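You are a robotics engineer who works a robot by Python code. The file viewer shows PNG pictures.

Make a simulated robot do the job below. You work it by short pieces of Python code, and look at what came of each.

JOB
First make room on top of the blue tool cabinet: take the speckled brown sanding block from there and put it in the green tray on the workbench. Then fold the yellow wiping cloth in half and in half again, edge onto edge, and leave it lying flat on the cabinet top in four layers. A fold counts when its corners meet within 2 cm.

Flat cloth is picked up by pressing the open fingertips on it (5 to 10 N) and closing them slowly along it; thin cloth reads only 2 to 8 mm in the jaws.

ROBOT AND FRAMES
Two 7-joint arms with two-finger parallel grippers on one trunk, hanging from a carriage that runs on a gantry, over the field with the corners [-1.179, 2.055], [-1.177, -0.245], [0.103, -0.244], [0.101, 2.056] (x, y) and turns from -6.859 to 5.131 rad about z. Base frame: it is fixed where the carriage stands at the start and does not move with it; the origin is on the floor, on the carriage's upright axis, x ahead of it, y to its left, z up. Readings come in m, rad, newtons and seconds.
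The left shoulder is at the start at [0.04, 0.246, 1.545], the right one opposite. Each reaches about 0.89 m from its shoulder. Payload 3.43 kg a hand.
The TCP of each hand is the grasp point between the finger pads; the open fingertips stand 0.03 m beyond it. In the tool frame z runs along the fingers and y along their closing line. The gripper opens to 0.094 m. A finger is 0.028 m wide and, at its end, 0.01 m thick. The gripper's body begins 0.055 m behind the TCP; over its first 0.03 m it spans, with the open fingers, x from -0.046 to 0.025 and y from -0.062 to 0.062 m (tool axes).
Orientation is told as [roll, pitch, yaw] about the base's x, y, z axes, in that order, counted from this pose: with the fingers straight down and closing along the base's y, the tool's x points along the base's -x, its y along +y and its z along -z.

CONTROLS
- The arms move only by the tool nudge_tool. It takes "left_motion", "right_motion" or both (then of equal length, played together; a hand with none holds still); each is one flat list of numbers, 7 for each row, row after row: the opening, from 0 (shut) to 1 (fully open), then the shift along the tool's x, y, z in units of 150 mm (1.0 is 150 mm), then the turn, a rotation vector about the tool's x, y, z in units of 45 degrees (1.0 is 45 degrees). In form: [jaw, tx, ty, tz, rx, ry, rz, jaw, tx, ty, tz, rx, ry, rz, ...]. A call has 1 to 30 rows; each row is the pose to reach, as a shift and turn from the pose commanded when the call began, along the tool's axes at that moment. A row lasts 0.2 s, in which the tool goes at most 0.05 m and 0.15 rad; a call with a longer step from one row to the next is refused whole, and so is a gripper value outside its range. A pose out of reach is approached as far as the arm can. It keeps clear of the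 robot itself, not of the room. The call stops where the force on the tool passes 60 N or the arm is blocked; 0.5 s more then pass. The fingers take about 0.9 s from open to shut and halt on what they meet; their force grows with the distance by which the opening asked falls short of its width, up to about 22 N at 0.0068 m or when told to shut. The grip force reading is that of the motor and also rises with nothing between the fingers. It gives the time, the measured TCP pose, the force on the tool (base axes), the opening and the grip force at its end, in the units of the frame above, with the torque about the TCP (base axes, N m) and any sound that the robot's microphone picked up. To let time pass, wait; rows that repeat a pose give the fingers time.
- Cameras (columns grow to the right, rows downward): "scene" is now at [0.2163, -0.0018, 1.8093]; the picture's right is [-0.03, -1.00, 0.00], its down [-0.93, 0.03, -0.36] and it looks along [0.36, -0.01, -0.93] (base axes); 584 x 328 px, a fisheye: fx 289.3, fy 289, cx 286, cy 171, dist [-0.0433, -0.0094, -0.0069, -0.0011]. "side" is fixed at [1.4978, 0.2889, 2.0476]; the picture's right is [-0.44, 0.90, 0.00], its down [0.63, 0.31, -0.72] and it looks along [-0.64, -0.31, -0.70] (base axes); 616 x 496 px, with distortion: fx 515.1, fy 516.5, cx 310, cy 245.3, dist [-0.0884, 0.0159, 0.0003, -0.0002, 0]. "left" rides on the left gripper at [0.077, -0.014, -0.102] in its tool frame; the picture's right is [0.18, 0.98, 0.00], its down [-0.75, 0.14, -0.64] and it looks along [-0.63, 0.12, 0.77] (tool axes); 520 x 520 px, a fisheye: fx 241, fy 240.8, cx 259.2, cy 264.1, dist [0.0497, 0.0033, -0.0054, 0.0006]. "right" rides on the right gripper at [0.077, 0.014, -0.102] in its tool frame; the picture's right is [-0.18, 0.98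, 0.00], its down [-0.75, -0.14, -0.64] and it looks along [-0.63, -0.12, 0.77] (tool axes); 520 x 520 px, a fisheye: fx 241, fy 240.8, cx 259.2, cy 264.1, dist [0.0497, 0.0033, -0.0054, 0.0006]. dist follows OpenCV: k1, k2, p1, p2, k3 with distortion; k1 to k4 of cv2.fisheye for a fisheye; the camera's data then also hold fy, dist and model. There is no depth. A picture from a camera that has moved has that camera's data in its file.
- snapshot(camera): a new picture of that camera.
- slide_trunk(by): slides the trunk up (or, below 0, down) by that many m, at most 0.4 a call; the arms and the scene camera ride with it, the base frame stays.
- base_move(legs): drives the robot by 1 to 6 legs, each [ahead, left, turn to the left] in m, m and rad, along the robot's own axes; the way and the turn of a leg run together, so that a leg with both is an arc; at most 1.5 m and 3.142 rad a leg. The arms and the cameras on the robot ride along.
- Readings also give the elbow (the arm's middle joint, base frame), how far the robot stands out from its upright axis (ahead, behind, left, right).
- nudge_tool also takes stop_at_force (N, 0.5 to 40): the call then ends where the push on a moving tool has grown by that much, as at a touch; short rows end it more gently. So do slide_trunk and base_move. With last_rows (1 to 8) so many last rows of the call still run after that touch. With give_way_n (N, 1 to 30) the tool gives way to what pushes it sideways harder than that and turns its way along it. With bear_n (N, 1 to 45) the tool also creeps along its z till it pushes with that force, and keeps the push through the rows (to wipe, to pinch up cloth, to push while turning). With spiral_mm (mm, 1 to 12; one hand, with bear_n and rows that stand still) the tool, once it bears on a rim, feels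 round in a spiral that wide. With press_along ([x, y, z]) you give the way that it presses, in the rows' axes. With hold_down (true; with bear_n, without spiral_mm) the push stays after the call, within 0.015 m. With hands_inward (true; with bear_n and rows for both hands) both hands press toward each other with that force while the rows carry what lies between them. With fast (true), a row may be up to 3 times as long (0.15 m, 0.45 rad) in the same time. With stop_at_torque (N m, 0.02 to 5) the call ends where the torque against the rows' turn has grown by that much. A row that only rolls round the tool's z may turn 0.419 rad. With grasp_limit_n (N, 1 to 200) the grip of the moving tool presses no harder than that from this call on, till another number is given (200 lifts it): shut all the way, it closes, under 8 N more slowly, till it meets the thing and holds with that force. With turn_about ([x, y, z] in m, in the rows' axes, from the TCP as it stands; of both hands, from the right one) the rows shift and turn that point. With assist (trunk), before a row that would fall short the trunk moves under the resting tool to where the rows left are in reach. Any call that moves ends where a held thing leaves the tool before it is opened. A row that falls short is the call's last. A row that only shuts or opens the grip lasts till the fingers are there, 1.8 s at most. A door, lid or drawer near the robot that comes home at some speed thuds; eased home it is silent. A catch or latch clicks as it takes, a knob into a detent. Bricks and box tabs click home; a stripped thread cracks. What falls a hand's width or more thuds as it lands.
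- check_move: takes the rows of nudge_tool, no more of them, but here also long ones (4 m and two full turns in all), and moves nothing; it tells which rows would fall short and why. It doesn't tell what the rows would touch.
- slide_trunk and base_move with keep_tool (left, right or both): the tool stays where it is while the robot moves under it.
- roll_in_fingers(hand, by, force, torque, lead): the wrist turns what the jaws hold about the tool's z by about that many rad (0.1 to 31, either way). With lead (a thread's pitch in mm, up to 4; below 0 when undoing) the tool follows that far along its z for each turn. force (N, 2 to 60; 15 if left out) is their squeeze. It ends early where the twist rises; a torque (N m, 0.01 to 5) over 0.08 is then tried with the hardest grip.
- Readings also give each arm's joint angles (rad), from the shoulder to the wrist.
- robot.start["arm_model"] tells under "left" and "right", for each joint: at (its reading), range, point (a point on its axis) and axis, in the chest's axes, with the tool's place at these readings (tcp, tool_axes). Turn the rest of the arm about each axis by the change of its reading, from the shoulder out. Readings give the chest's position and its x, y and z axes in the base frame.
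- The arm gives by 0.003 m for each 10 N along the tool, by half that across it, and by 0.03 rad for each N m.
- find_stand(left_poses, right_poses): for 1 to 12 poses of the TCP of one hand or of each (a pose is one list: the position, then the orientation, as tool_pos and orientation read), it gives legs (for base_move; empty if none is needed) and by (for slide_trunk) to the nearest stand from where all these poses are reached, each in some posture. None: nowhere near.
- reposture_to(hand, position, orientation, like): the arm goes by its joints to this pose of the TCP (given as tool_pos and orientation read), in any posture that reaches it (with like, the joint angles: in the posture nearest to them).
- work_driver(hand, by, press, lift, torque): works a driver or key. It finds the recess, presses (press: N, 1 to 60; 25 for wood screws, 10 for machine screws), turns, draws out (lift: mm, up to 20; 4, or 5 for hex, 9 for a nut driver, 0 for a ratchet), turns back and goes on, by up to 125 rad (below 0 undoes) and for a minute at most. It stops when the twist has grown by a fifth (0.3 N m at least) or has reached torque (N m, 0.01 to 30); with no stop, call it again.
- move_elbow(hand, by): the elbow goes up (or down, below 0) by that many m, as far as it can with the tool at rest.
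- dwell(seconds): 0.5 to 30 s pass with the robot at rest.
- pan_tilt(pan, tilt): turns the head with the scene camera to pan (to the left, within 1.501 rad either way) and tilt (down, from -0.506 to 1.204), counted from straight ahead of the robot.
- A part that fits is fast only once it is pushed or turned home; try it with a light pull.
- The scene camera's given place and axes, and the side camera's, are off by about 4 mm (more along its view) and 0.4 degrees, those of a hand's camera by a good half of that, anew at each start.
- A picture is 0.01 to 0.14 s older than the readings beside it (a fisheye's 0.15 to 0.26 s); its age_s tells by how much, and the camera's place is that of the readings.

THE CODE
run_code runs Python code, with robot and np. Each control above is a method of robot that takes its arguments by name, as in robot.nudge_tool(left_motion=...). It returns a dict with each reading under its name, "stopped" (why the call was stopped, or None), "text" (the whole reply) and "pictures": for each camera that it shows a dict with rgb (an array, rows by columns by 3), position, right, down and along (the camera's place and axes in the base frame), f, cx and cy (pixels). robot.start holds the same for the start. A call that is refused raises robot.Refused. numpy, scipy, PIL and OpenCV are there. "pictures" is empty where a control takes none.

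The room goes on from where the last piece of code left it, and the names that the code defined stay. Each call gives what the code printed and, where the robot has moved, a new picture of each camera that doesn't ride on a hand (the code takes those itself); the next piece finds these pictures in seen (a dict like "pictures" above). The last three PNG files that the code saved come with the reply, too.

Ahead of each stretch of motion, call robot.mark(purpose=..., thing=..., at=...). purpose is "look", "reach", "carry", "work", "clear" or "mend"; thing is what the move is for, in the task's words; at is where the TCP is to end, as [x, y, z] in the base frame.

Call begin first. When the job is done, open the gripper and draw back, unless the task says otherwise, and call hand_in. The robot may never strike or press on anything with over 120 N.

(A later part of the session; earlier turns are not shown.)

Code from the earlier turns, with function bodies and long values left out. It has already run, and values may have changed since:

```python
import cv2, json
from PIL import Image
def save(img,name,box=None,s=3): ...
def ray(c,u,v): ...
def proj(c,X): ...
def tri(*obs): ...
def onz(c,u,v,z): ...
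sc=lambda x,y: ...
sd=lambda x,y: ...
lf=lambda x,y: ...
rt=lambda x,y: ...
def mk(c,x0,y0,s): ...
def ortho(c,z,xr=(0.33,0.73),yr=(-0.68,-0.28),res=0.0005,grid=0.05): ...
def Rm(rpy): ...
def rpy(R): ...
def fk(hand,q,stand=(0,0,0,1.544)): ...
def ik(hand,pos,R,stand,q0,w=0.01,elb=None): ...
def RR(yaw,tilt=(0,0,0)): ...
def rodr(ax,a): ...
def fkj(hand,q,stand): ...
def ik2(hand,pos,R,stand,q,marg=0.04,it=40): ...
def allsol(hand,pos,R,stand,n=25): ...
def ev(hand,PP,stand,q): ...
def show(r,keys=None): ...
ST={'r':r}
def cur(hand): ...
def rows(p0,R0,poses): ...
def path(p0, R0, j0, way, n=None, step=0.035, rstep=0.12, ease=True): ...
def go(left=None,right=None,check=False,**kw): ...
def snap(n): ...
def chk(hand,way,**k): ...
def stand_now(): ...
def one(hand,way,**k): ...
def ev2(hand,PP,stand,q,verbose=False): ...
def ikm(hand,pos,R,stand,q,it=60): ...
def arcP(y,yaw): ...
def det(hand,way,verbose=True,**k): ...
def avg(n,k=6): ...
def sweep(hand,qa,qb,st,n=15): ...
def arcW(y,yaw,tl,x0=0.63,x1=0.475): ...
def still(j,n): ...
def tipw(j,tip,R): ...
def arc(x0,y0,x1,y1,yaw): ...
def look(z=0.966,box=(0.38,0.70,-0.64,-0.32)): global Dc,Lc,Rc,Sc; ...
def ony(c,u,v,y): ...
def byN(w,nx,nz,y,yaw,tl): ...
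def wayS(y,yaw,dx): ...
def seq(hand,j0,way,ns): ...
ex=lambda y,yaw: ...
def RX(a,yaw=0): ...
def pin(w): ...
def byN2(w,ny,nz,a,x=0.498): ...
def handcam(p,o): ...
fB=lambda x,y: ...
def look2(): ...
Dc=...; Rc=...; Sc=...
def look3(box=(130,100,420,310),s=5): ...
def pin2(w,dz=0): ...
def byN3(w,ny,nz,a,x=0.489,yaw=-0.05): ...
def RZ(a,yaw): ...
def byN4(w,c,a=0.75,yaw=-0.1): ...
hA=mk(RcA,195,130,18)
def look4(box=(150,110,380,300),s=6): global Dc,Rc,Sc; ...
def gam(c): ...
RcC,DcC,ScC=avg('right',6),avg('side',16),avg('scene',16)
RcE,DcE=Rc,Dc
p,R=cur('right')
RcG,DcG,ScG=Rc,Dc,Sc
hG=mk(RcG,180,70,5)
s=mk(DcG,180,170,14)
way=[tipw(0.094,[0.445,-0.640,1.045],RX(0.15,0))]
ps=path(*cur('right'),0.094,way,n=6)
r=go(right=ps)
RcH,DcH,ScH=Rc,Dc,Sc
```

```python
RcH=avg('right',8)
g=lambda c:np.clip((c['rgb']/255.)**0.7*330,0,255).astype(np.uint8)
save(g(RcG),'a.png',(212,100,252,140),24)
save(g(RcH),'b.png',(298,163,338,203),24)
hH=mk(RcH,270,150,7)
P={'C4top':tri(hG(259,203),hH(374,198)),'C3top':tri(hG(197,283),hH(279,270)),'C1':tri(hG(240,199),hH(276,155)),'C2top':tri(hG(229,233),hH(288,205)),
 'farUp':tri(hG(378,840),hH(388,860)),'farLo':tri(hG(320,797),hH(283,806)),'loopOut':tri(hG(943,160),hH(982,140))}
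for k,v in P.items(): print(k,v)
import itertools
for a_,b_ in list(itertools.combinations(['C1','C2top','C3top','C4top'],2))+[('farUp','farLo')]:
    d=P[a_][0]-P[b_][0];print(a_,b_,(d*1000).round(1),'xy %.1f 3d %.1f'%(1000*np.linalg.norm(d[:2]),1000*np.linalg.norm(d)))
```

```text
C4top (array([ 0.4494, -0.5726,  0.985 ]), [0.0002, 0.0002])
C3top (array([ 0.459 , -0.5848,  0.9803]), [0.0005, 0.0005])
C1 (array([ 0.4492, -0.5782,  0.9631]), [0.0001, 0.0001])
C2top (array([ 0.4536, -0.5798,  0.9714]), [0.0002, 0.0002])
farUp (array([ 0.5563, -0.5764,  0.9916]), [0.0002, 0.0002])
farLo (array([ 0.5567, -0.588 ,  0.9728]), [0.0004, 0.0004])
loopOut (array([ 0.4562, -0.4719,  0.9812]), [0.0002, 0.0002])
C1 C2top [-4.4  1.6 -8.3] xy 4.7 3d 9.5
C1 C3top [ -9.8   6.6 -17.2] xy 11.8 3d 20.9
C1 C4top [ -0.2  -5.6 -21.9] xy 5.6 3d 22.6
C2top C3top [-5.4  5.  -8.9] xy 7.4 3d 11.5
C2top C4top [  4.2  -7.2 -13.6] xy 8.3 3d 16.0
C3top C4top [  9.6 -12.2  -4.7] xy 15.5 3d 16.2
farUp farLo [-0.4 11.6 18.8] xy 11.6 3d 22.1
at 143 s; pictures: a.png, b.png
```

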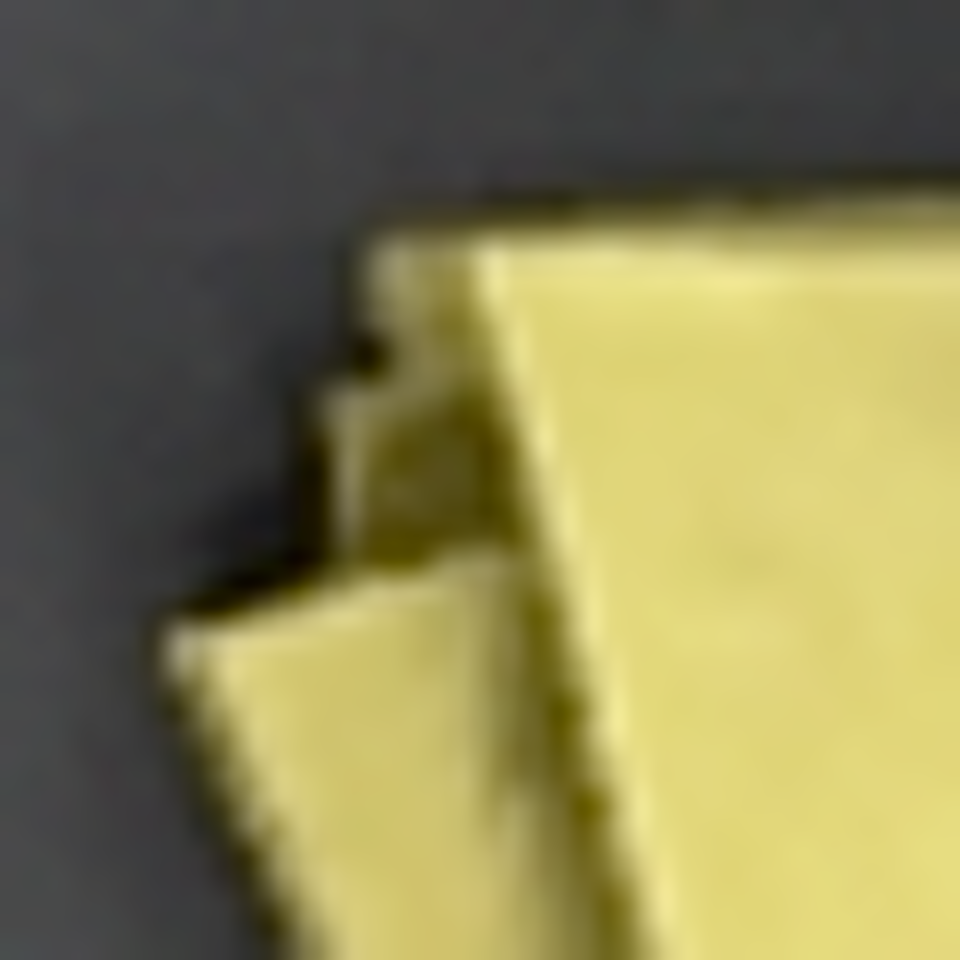

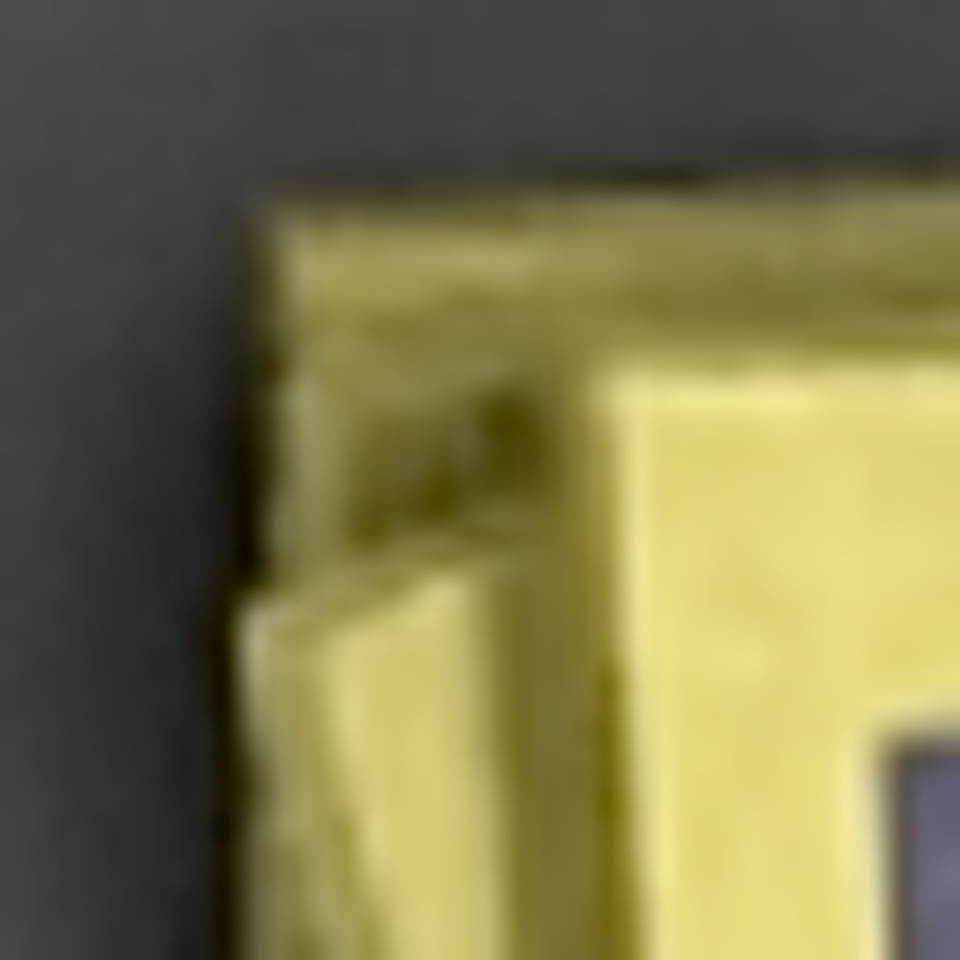

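```python
hE=mk(RcE,120,20,4);sE=mk(DcE,180,170,14);sH=mk(DcH,180,170,14)
print('E  C3',tri(hE(85,350),sE(423,418)))
print('G  C3',tri(hG(197,283),sH(398,402)),'C4',tri(hG(259,203),sH(466,383)))
print('A  C3',tri(hA(310,655),s(432,400)),'C4',tri(hA(512,302),s(510,360)))
DcH=avg('side',20)
im=cv2.resize(DcH['rgb'][190:235,185:245],None,fx=24,fy=24,interpolation=cv2.INTER_CUBIC)
for k,v in P.items():
    uv=(proj(DcH,v[0][None])[0]-[185,190]+.5)*24
    cv2.circle(im,tuple(int(x) for x in uv),5,(255,0,0),-1);cv2.putText(im,k,(int(uv[0])+8,int(uv[1])),0,.6,(0,255,255),1)
Image.fromarray(im).save('a.png')
Image.fromarray(np.hstack([cv2.resize(c_['rgb'][192:212,202:226],None,fx=22,fy=22,interpolation=cv2.INTER_CUBIC) for c_ in (DcC,DcE,DcH)])).save('b.png')
L=avg('left',6);save(L['rgb'],'c.png',None,2)
```

```text
E  C3 (array([ 0.4513, -0.5874,  0.968 ]), [0.0024, 0.0024])
G  C3 (array([ 0.4604, -0.5867,  0.9805]), [0.002, 0.002]) C4 (array([ 0.4505, -0.5742,  0.9836]), [0.0016, 0.0016])
A  C3 (array([ 0.4528, -0.5838,  0.9764]), [0.0012, 0.0012]) C4 (array([ 0.4394, -0.5695,  0.9838]), [0.0013, 0.0013])
at 143 s; pictures: a.png, b.png, c.png
```

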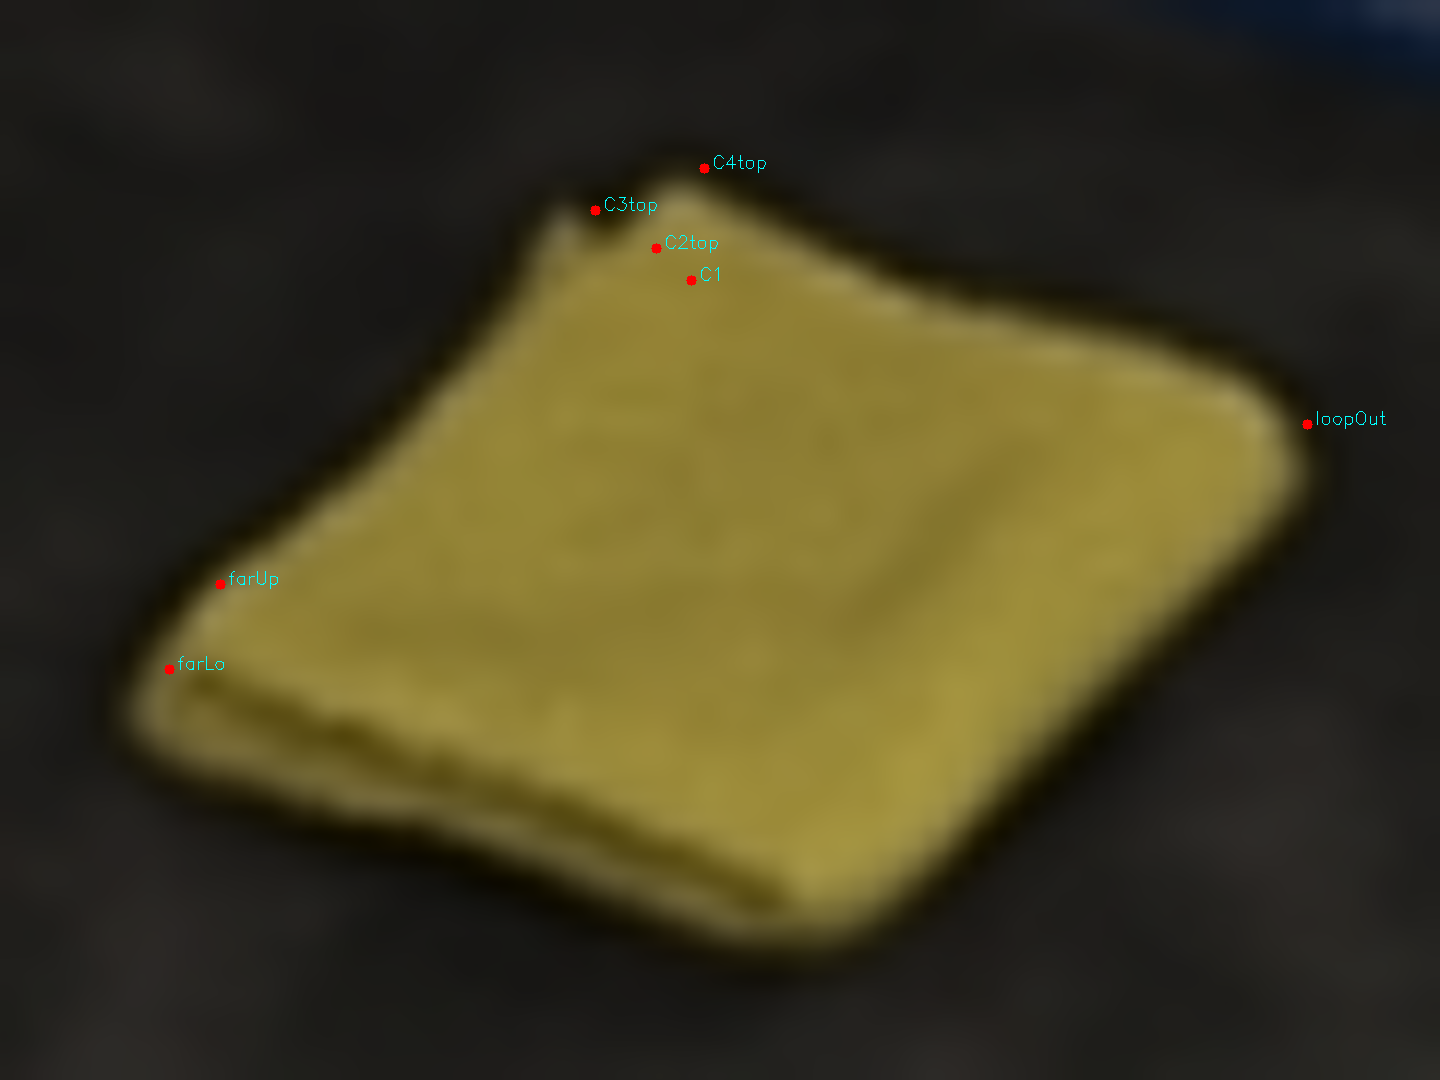

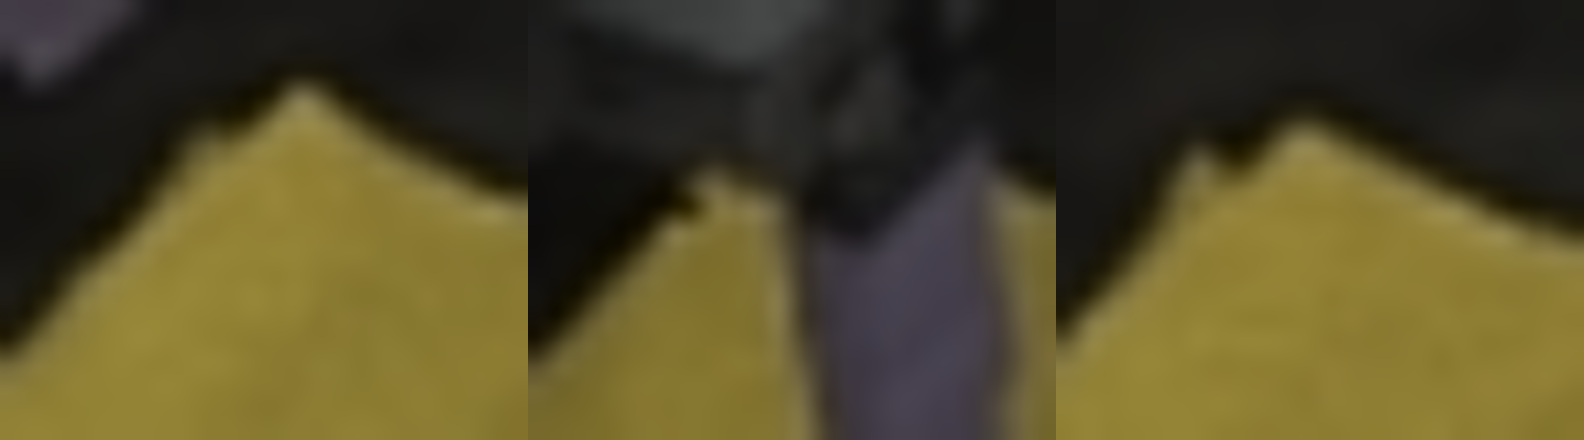

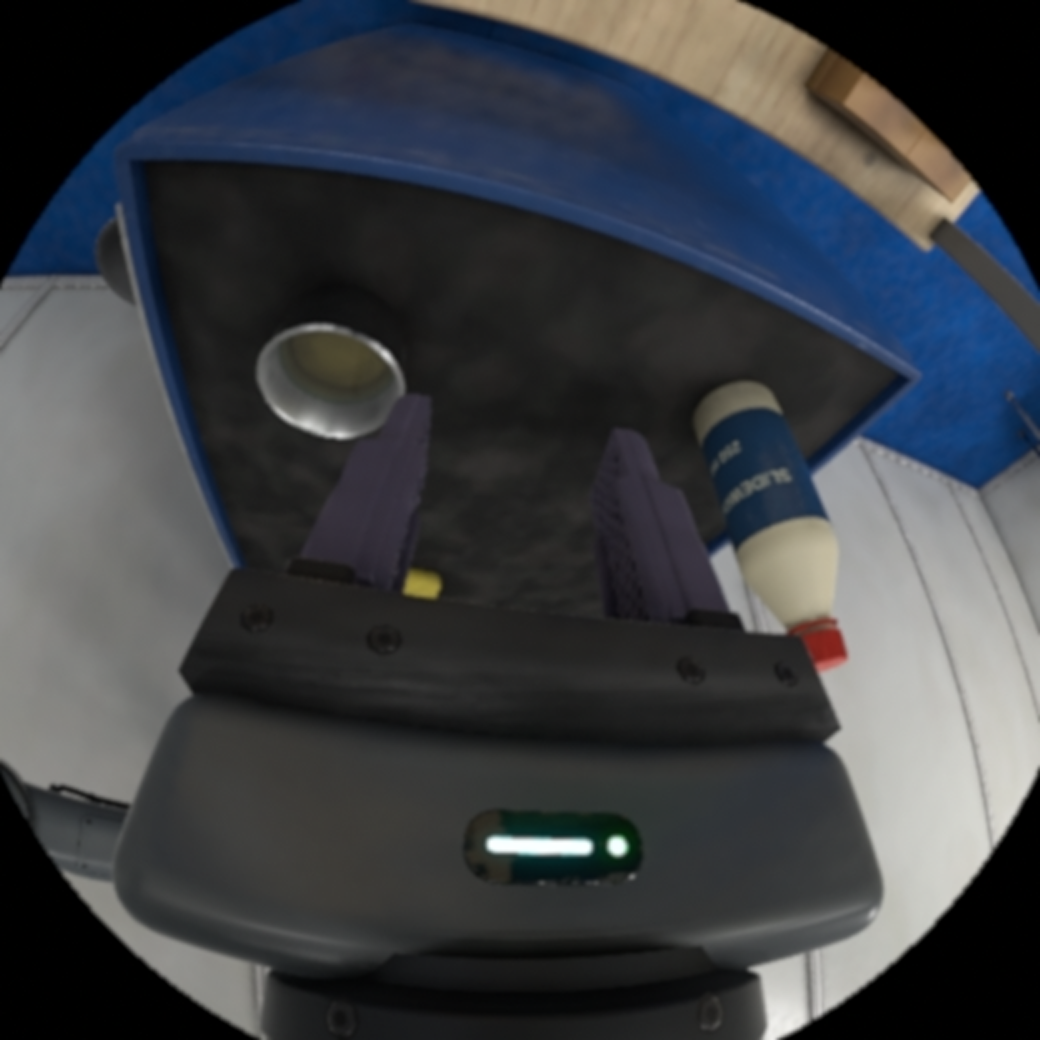

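```python
way=[tipw(0.05,[0.450,-0.575,1.018],RX(0.04,0)),tipw(0.03,[0.452,-0.552,0.996],RX(0,0))]
ps=path(*cur('right'),0.094,way,n=8)
ps+=path(way[-1][1],way[-1][2],0.03,[tipw(0.03,[0.452,-0.552,0.978],RX(0,0))],n=4,ease=False)
print(go(right=ps,check=True))
robot.mark(purpose='work',thing='yellow wiping cloth',at=[0.452,-0.552,1.003])
r=go(right=ps)
r=robot.nudge_tool(right_motion=still(0.03,6),bear_n=7);ST['r']=r;show(r,'left')
way=[tipw(0.03,[0.452,-0.552,0.993],RX(0,0)),tipw(0.06,[0.466,-0.562,1.02],RX(0,0)),tipw(0.094,[0.490,-0.580,1.04],RX(0,0))]
ps=path(*cur('right'),0.03,way,n=8)
robot.mark(purpose='clear',thing='yellow wiping cloth',at=[float(x) for x in way[-1][1]])
r=go(right=ps);show(r,'left')
look4((200,100,440,300),5)
RcI,DcI,ScI=Rc,Dc,Sc
Image.fromarray(np.hstack([ortho(gam(Rc),z,(0.42,0.58),(-0.61,-0.45),0.0002,0.01) for z in (0.963,0.976)])).save('b.png')
```

```text
every row is in reach
stopped None
time_s 147.9
right_tool_pos [0.4543, -0.5525, 1.0004]
right_orientation [0.002, -0.006, 0.004]
right_force [0.4, 1.2, 5.1]
right_gripper_width 0.0291
right_grip_force 0.8
right_joint angles [0.286, 0.031, 0.033, 1.321, 0.637, -1.613, -1.009]
right_elbow [0.1462, -0.385, 1.2065]
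robot x, y, heading [0.073, -0.086, -0.324]
chest position [0.0705, -0.0859, 1.5246]
stopped None
time_s 150.6
right_tool_pos [0.4889, -0.5795, 1.0662]
right_orientation [-0.005, 0.007, -0.003]
right_force [0.0, 0.1, 0.0]
right_gripper_width 0.0934
right_grip_force 0.1
right_joint angles [0.424, 0.112, -0.03, 1.299, 0.616, -1.761, -0.951]
right_elbow [0.1791, -0.422, 1.2305]
robot x, y, heading [0.073, -0.086, -0.324]
chest position [0.0704, -0.0859, 1.5246]
at 151 s; pictures: scene, side, a.png, c.png, b.png
```

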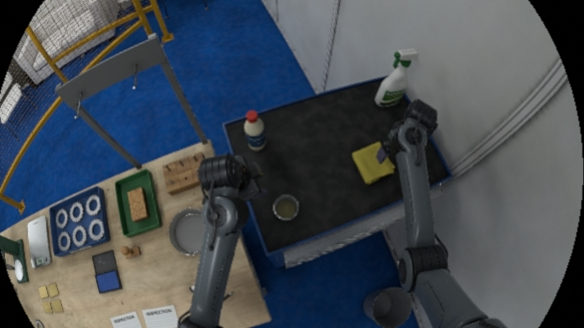

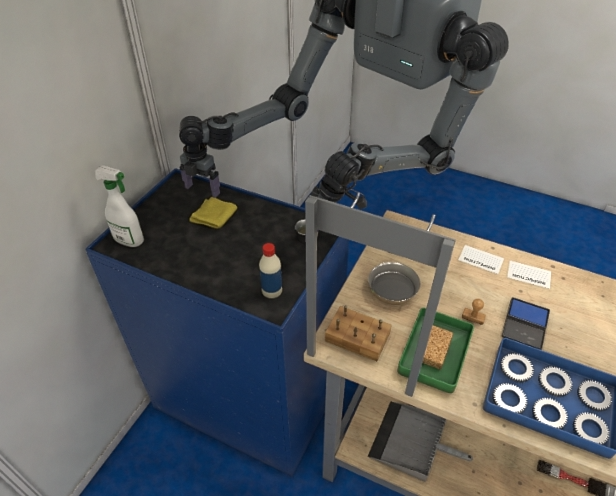

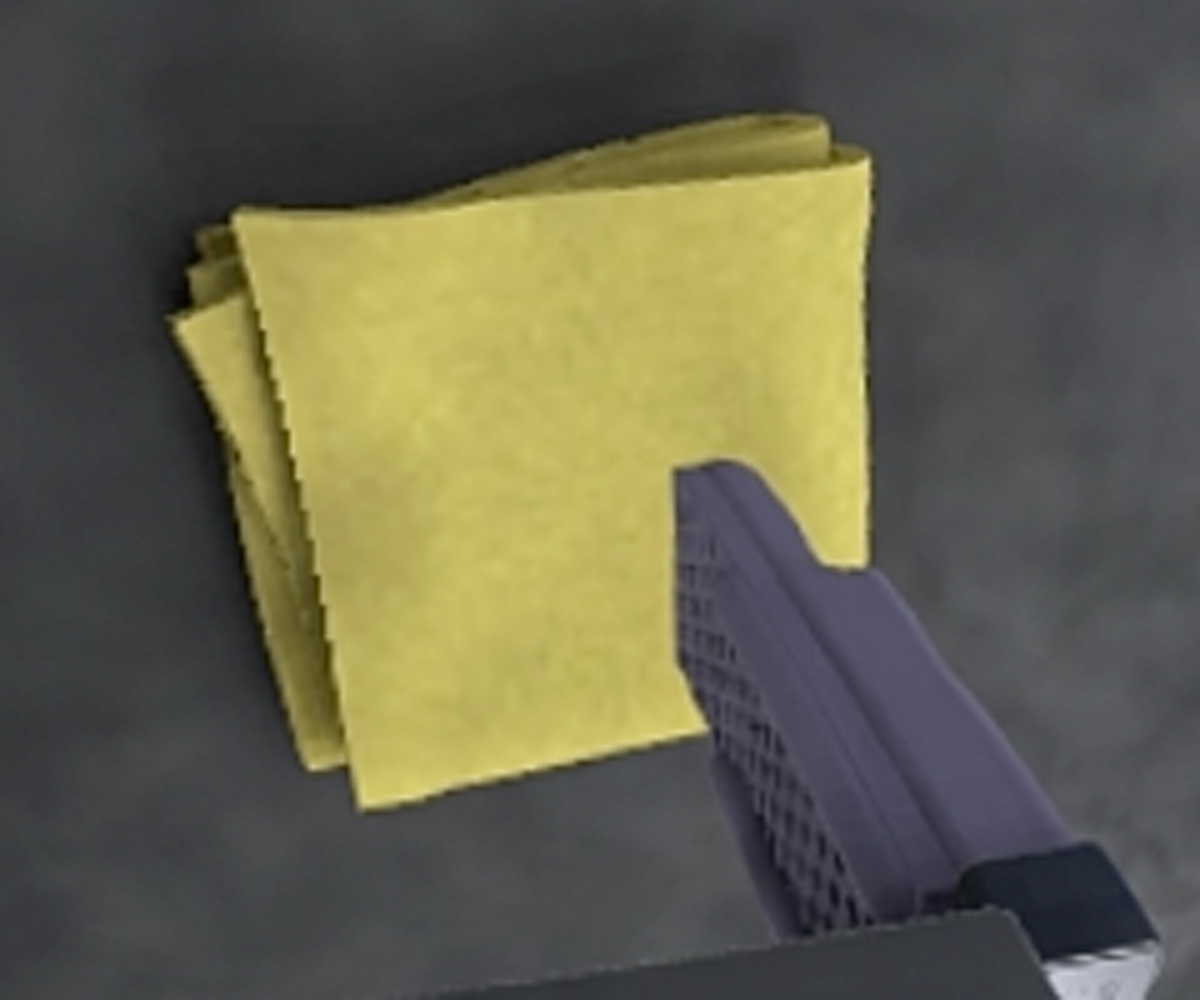

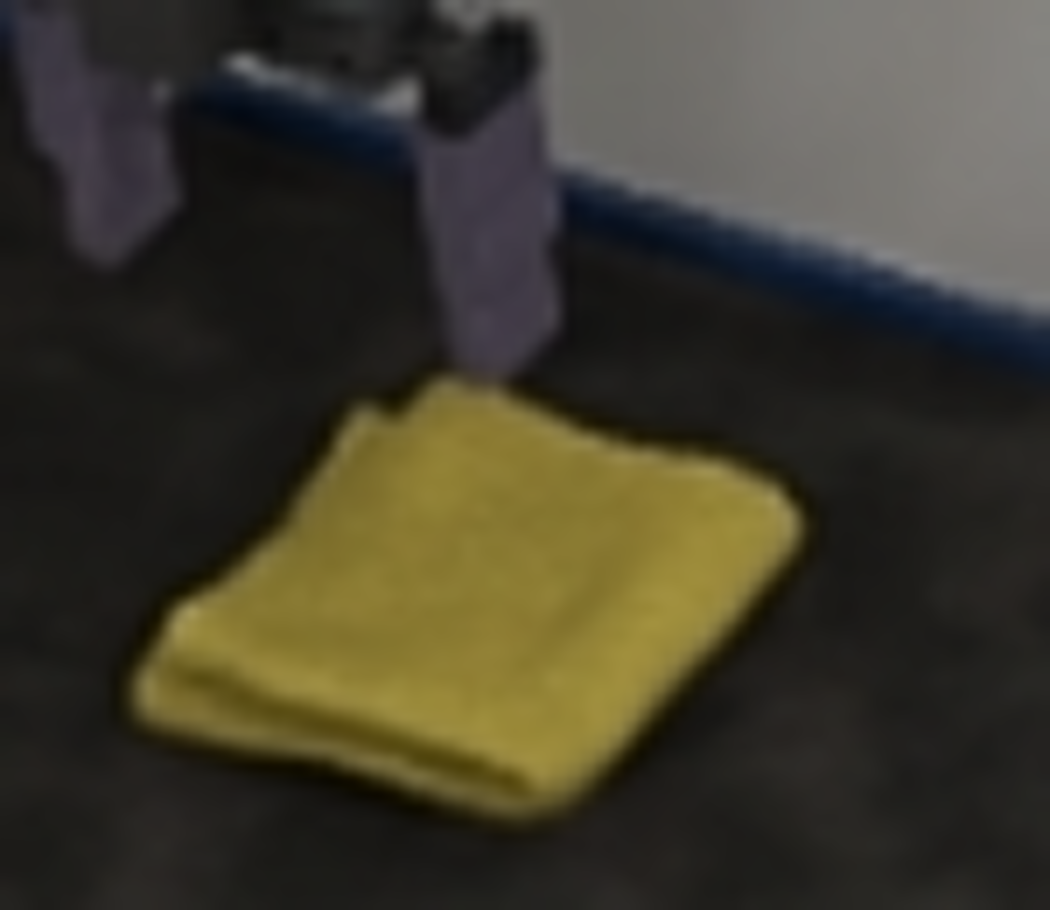

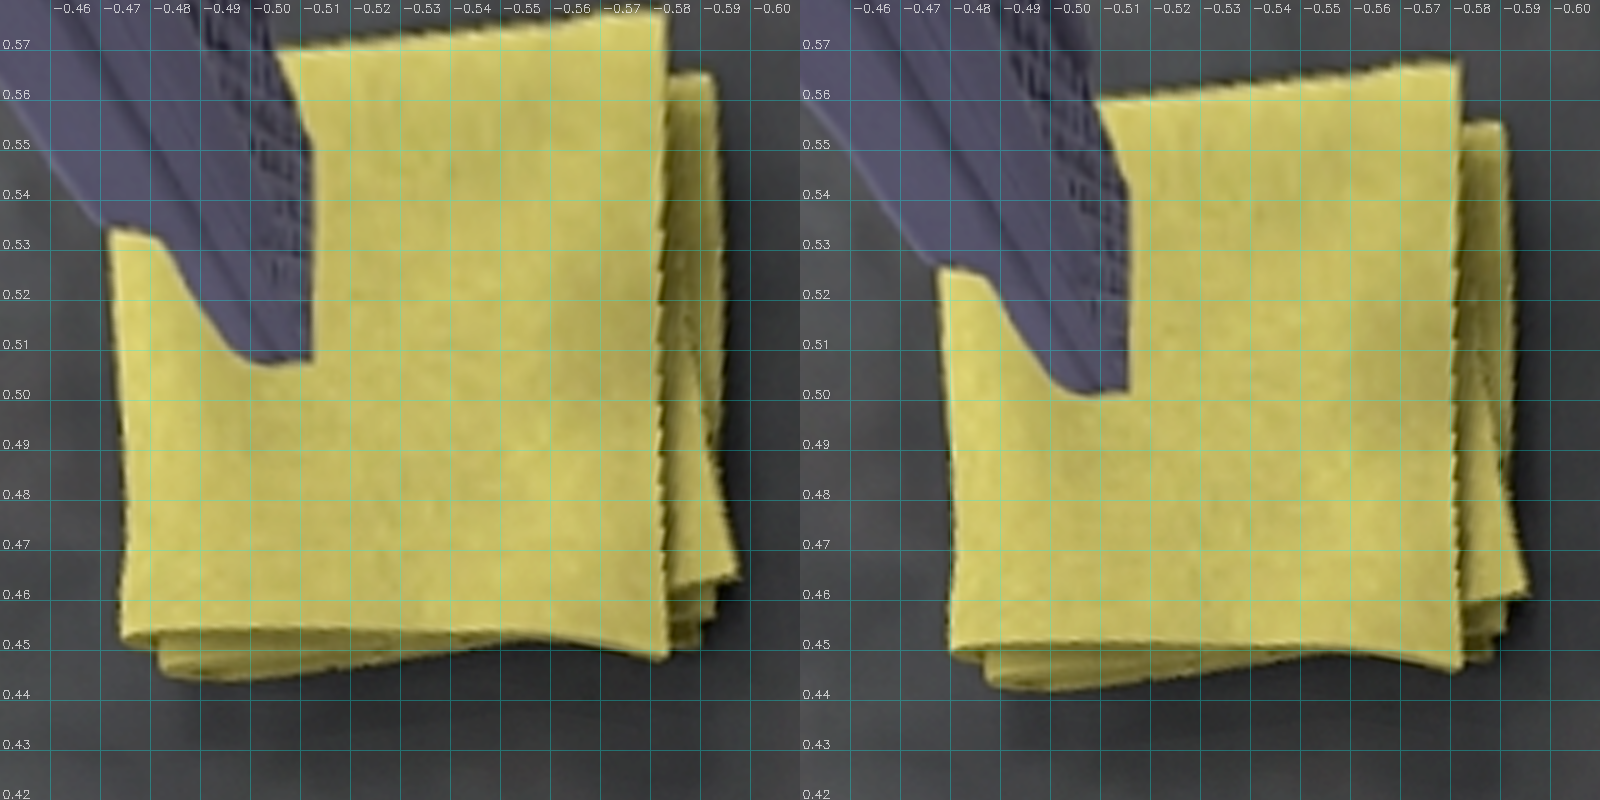

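```python
RcI=avg('right',8);DcI=avg('side',16)
hI=mk(RcI,200,100,5);sI=mk(DcI,180,170,14)
print('C4',tri(hI(240,213),sI(438,378)),'C3',tri(hI(178,320),sI(358,408)))
print('farUp',tri(hI(360,810),sI(175,610)),'farLo',tri(hI(305,770),sI(132,690)))
for n,(u,v),z in (('C1',(200,232),0.9645),('C2',(190,268),0.969)): print(n,onz(*hI(u,v),z))
save(g(RcI),'a.png',(225,133,275,183),20)
save(DcI['rgb'],'b.png',(185,190,245,235),22)
print(ST['r']['text'][:1500])
```

```text
C4 (array([ 0.4475, -0.5831,  0.9796]), [0.0029, 0.0029]) C3 (array([ 0.4628, -0.5964,  0.9768]), [0.0025, 0.0025])
farUp (array([ 0.5558, -0.5815,  0.9918]), [0.0014, 0.0014]) farLo (array([ 0.5621, -0.5934,  0.9683]), [0.0015, 0.0015])
C1 [ 0.4504 -0.5891  0.9645]
C2 [ 0.4552 -0.5915  0.969 ]
time_s: 150.6
left_tool_pos: [0.5299, -0.1595, 1.0995]
left_orientation: [0.112, -0.317, -1.47]
left_force: [0.3, -0.1, 0.3]
left_torque: [0.03, -0.01, 0.0]
left_gripper_width: 0.0544
left_grip_force: 0.0
left_joint angles: [0.005, -0.148, -0.302, 1.873, 0.377, -1.63, -1.213]
left_elbow: [0.1985, 0.0678, 1.1905]
right_tool_pos: [0.4889, -0.5795, 1.0662]
right_orientation: [-0.005, 0.007, -0.003]
right_force: [0.0, 0.1, 0.0]
right_torque: [-0.02, 0.01, -0.01]
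right_gripper_width: 0.0934
right_grip_force: 0.1
right_joint angles: [0.424, 0.112, -0.03, 1.299, 0.616, -1.761, -0.951]
right_elbow: [0.1791, -0.422, 1.2305]
right joints allow a turn about the tool's z of: [0.524, -3.665]
trunk travel left (down, up): [-0.677, 0.104]
robot x, y, heading: [0.073, -0.086, -0.324]
stands out: [0.608, 0.094, 0.311, 0.397]
chest position: [0.0704, -0.0859, 1.5246]
chest axes: [[0.947, -0.3213, -0.0001], [0.3213, 0.947, -0.0001], [0.0001, 0.0, 1.0]]
head pan, tilt: [-0.031, 1.201]
at 151 s; pictures: a.png, b.png
```

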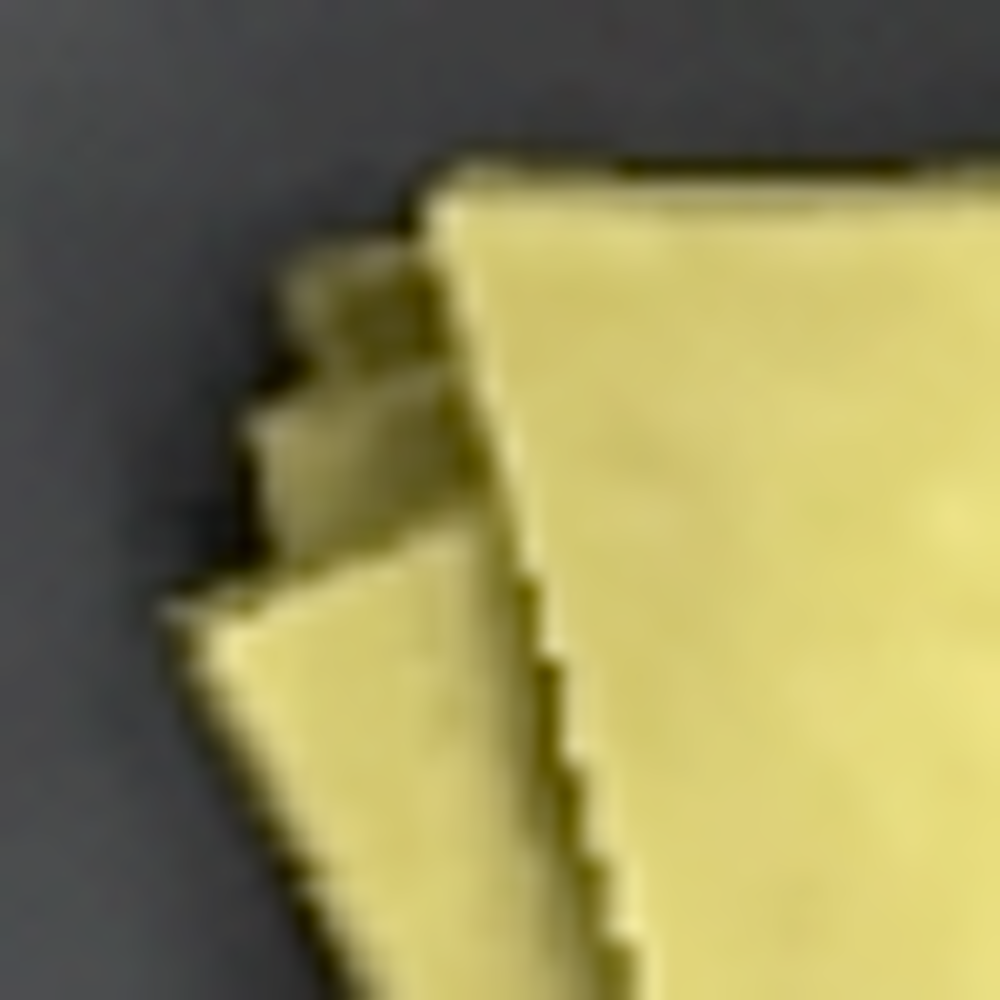

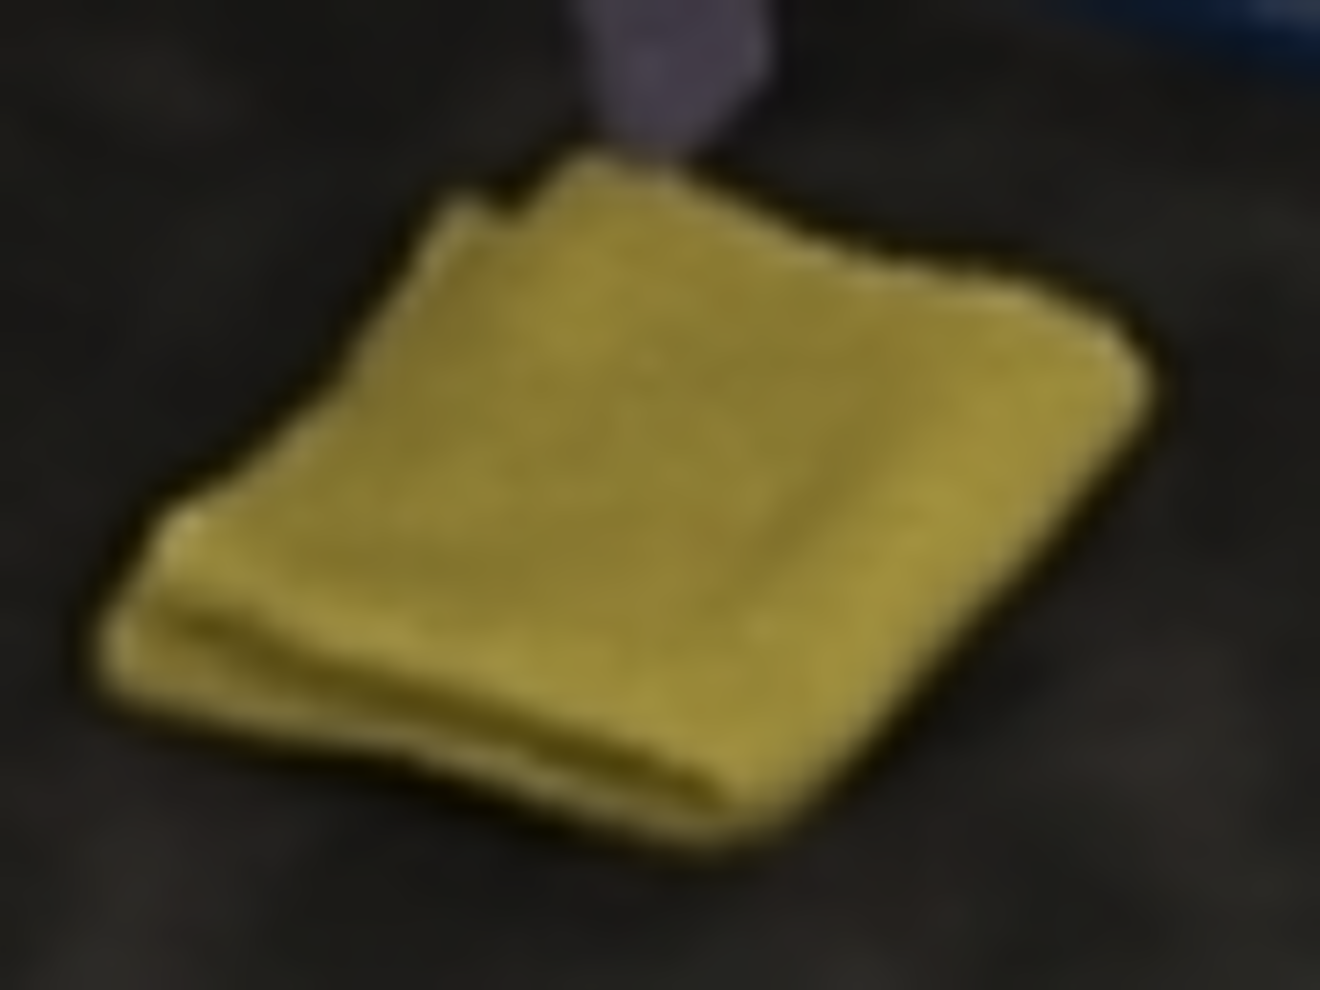

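```python
pics=[]
for k,v in list(globals().items()):
    if isinstance(v,dict) and 'rgb' in v and 'position' in v: pics.append((k,v))
    elif isinstance(v,dict) and k not in('seen','ST'):
        for k2,v2 in (v.get('pictures',{}) if isinstance(v.get('pictures',None),dict) else v).items():
            if isinstance(v2,dict) and 'rgb' in v2: pics.append((k+'.'+str(k2),v2))
    elif isinstance(v,(list,tuple)) and len(v) and isinstance(v[0],dict) and 'rgb' in v[0]:
        for i,v2 in enumerate(v): pics.append(('%s[%d]'%(k,i),v2))
print([(k,v['rgb'].shape[0]) for k,v in pics])
tiles=[]
for k,v in pics:
    if v['rgb'].shape[0]==520:
        t=ortho(gam(v),0.967,(0.40,0.70),(-0.63,-0.31),0.001,None).copy();cv2.putText(t,k,(5,20),0,.7,(255,255,255),2);tiles.append(t)
while len(tiles)%6: tiles.append(np.zeros_like(tiles[0]))
Image.fromarray(np.vstack([np.hstack(tiles[i:i+6]) for i in range(0,len(tiles),6)])).save('a.png')
```

```text
[('l.left', 520), ('L0', 520), ('R0', 520), ('S0', 328), ('D0', 496), ('L1', 520), ('R1', 520), ('L2', 520), ('L3', 520), ('S', 328), ('D', 496), ('L4', 520), ('S1', 328), ('D1', 496), ('L5', 520), ('L6', 520), ('R2', 520), ('L7', 520), ('R7', 520), ('L8', 520), ('R8', 520), ('L9', 520), ('R9', 520), ('S2', 328), ('D2', 496), ('Lc', 520), ('Rc', 520), ('Sc', 328), ('Dc', 496), ('Rprev', 520), ('cA', 520), ('cB', 520), ('Rbefore', 520), ('Rold', 520), ('RcA', 520), ('DcA', 496), ('ScA', 328), ('RcB', 520), ('DcB', 496), ('Rc0', 520), ('Dc0', 496), ('Sc0', 328), ('RcC', 520), ('DcC', 496), ('ScC', 328), ('RcD', 520), ('RcE', 520), ('DcE', 496), ('RcF', 520), ('DcF', 496), ('RcG', 520), ('DcG', 496), ('ScG', 328), ('RcH', 520), ('DcH', 496), ('ScH', 328), ('L', 520), ('RcI', 520), ('DcI', 496), ('ScI', 328)]
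at 151 s; pictures: a.png
```

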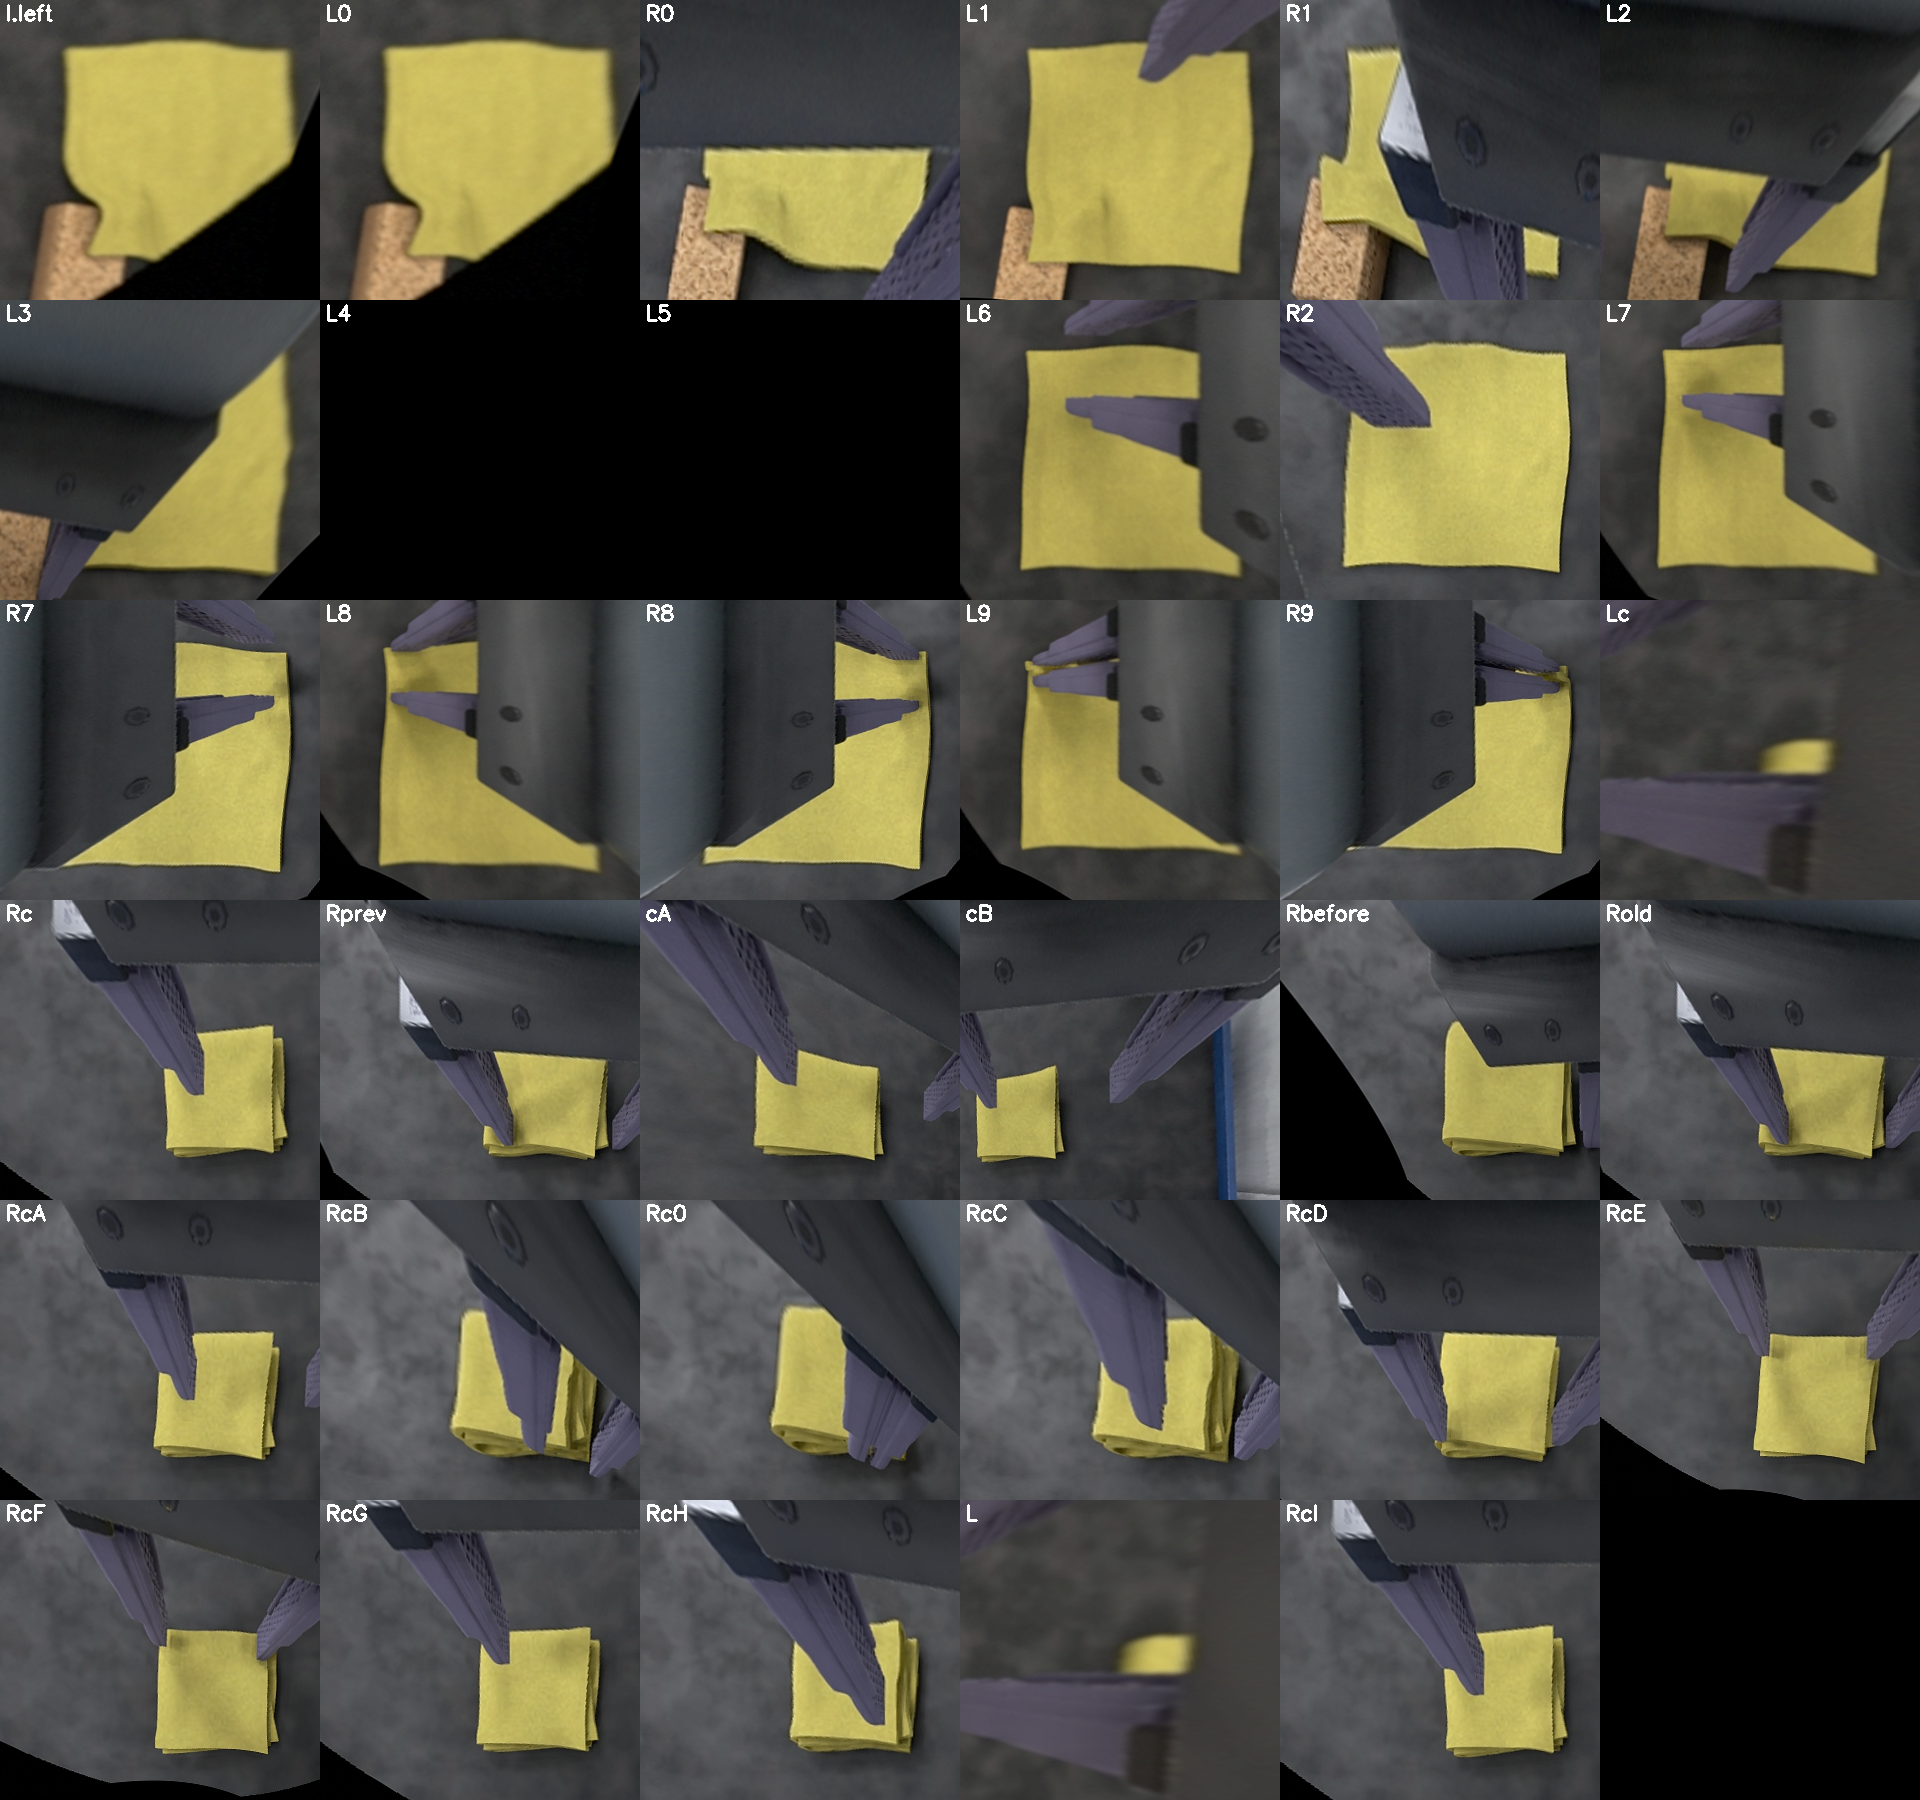

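```python
way=[byN4(0.076,(0.547,-0.569,1.000),0.25,0.03)]
ps=path(*cur('right'),0.094,way,n=6)
w2=[byN4(0.076,(0.547,-0.569,0.983),0.25,0.03),byN4(0.076,(0.553,-0.571,0.9795),0.25,0.03),byN4(0.076,(0.562,-0.574,0.978),0.25,0.03)]
j0,p0,R0_=way[-1]
for w_,n_r in zip(w2,[2,3,4]):
    ps+=path(p0,R0_,j0,[w_],n=n_r,ease=False);j0,p0,R0_=w_
print(go(right=ps,check=True))
robot.mark(purpose='mend',thing='yellow wiping cloth',at=[float(x) for x in w2[-1][1]])
r=go(right=ps);show(r,'left')
look4((100,20,420,280),4)
RcJ,DcJ=Rc,Dc
p,R=cur('right');print('tip',(p+0.03*R[:,2]-0.038*R[:,1]).round(4),Rc['position'])
Image.fromarray(np.hstack([ortho(gam(Rc),z,(0.43,0.59),(-0.62,-0.46),0.0002,0.01) for z in (0.965,0.98)])).save('b.png')
```

```text
every row is in reach
stopped None
time_s 153.8
right_tool_pos [0.5609, -0.5444, 1.0172]
right_orientation [0.25, -0.001, 0.034]
right_force [-0.2, 0.4, 0.5]
right_gripper_width 0.0758
right_grip_force 0.0
right_joint angles [0.74, -0.04, 0.297, 0.7, 0.433, -1.539, -0.976]
right_elbow [0.2694, -0.4075, 1.2933]
robot x, y, heading [0.0731, -0.086, -0.324]
chest position [0.0705, -0.0859, 1.5246]
tip [ 0.5619 -0.5738  0.9787] [ 0.485  -0.5589  1.1214]
at 154 s; pictures: scene, side, a.png, c.png, b.png
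```

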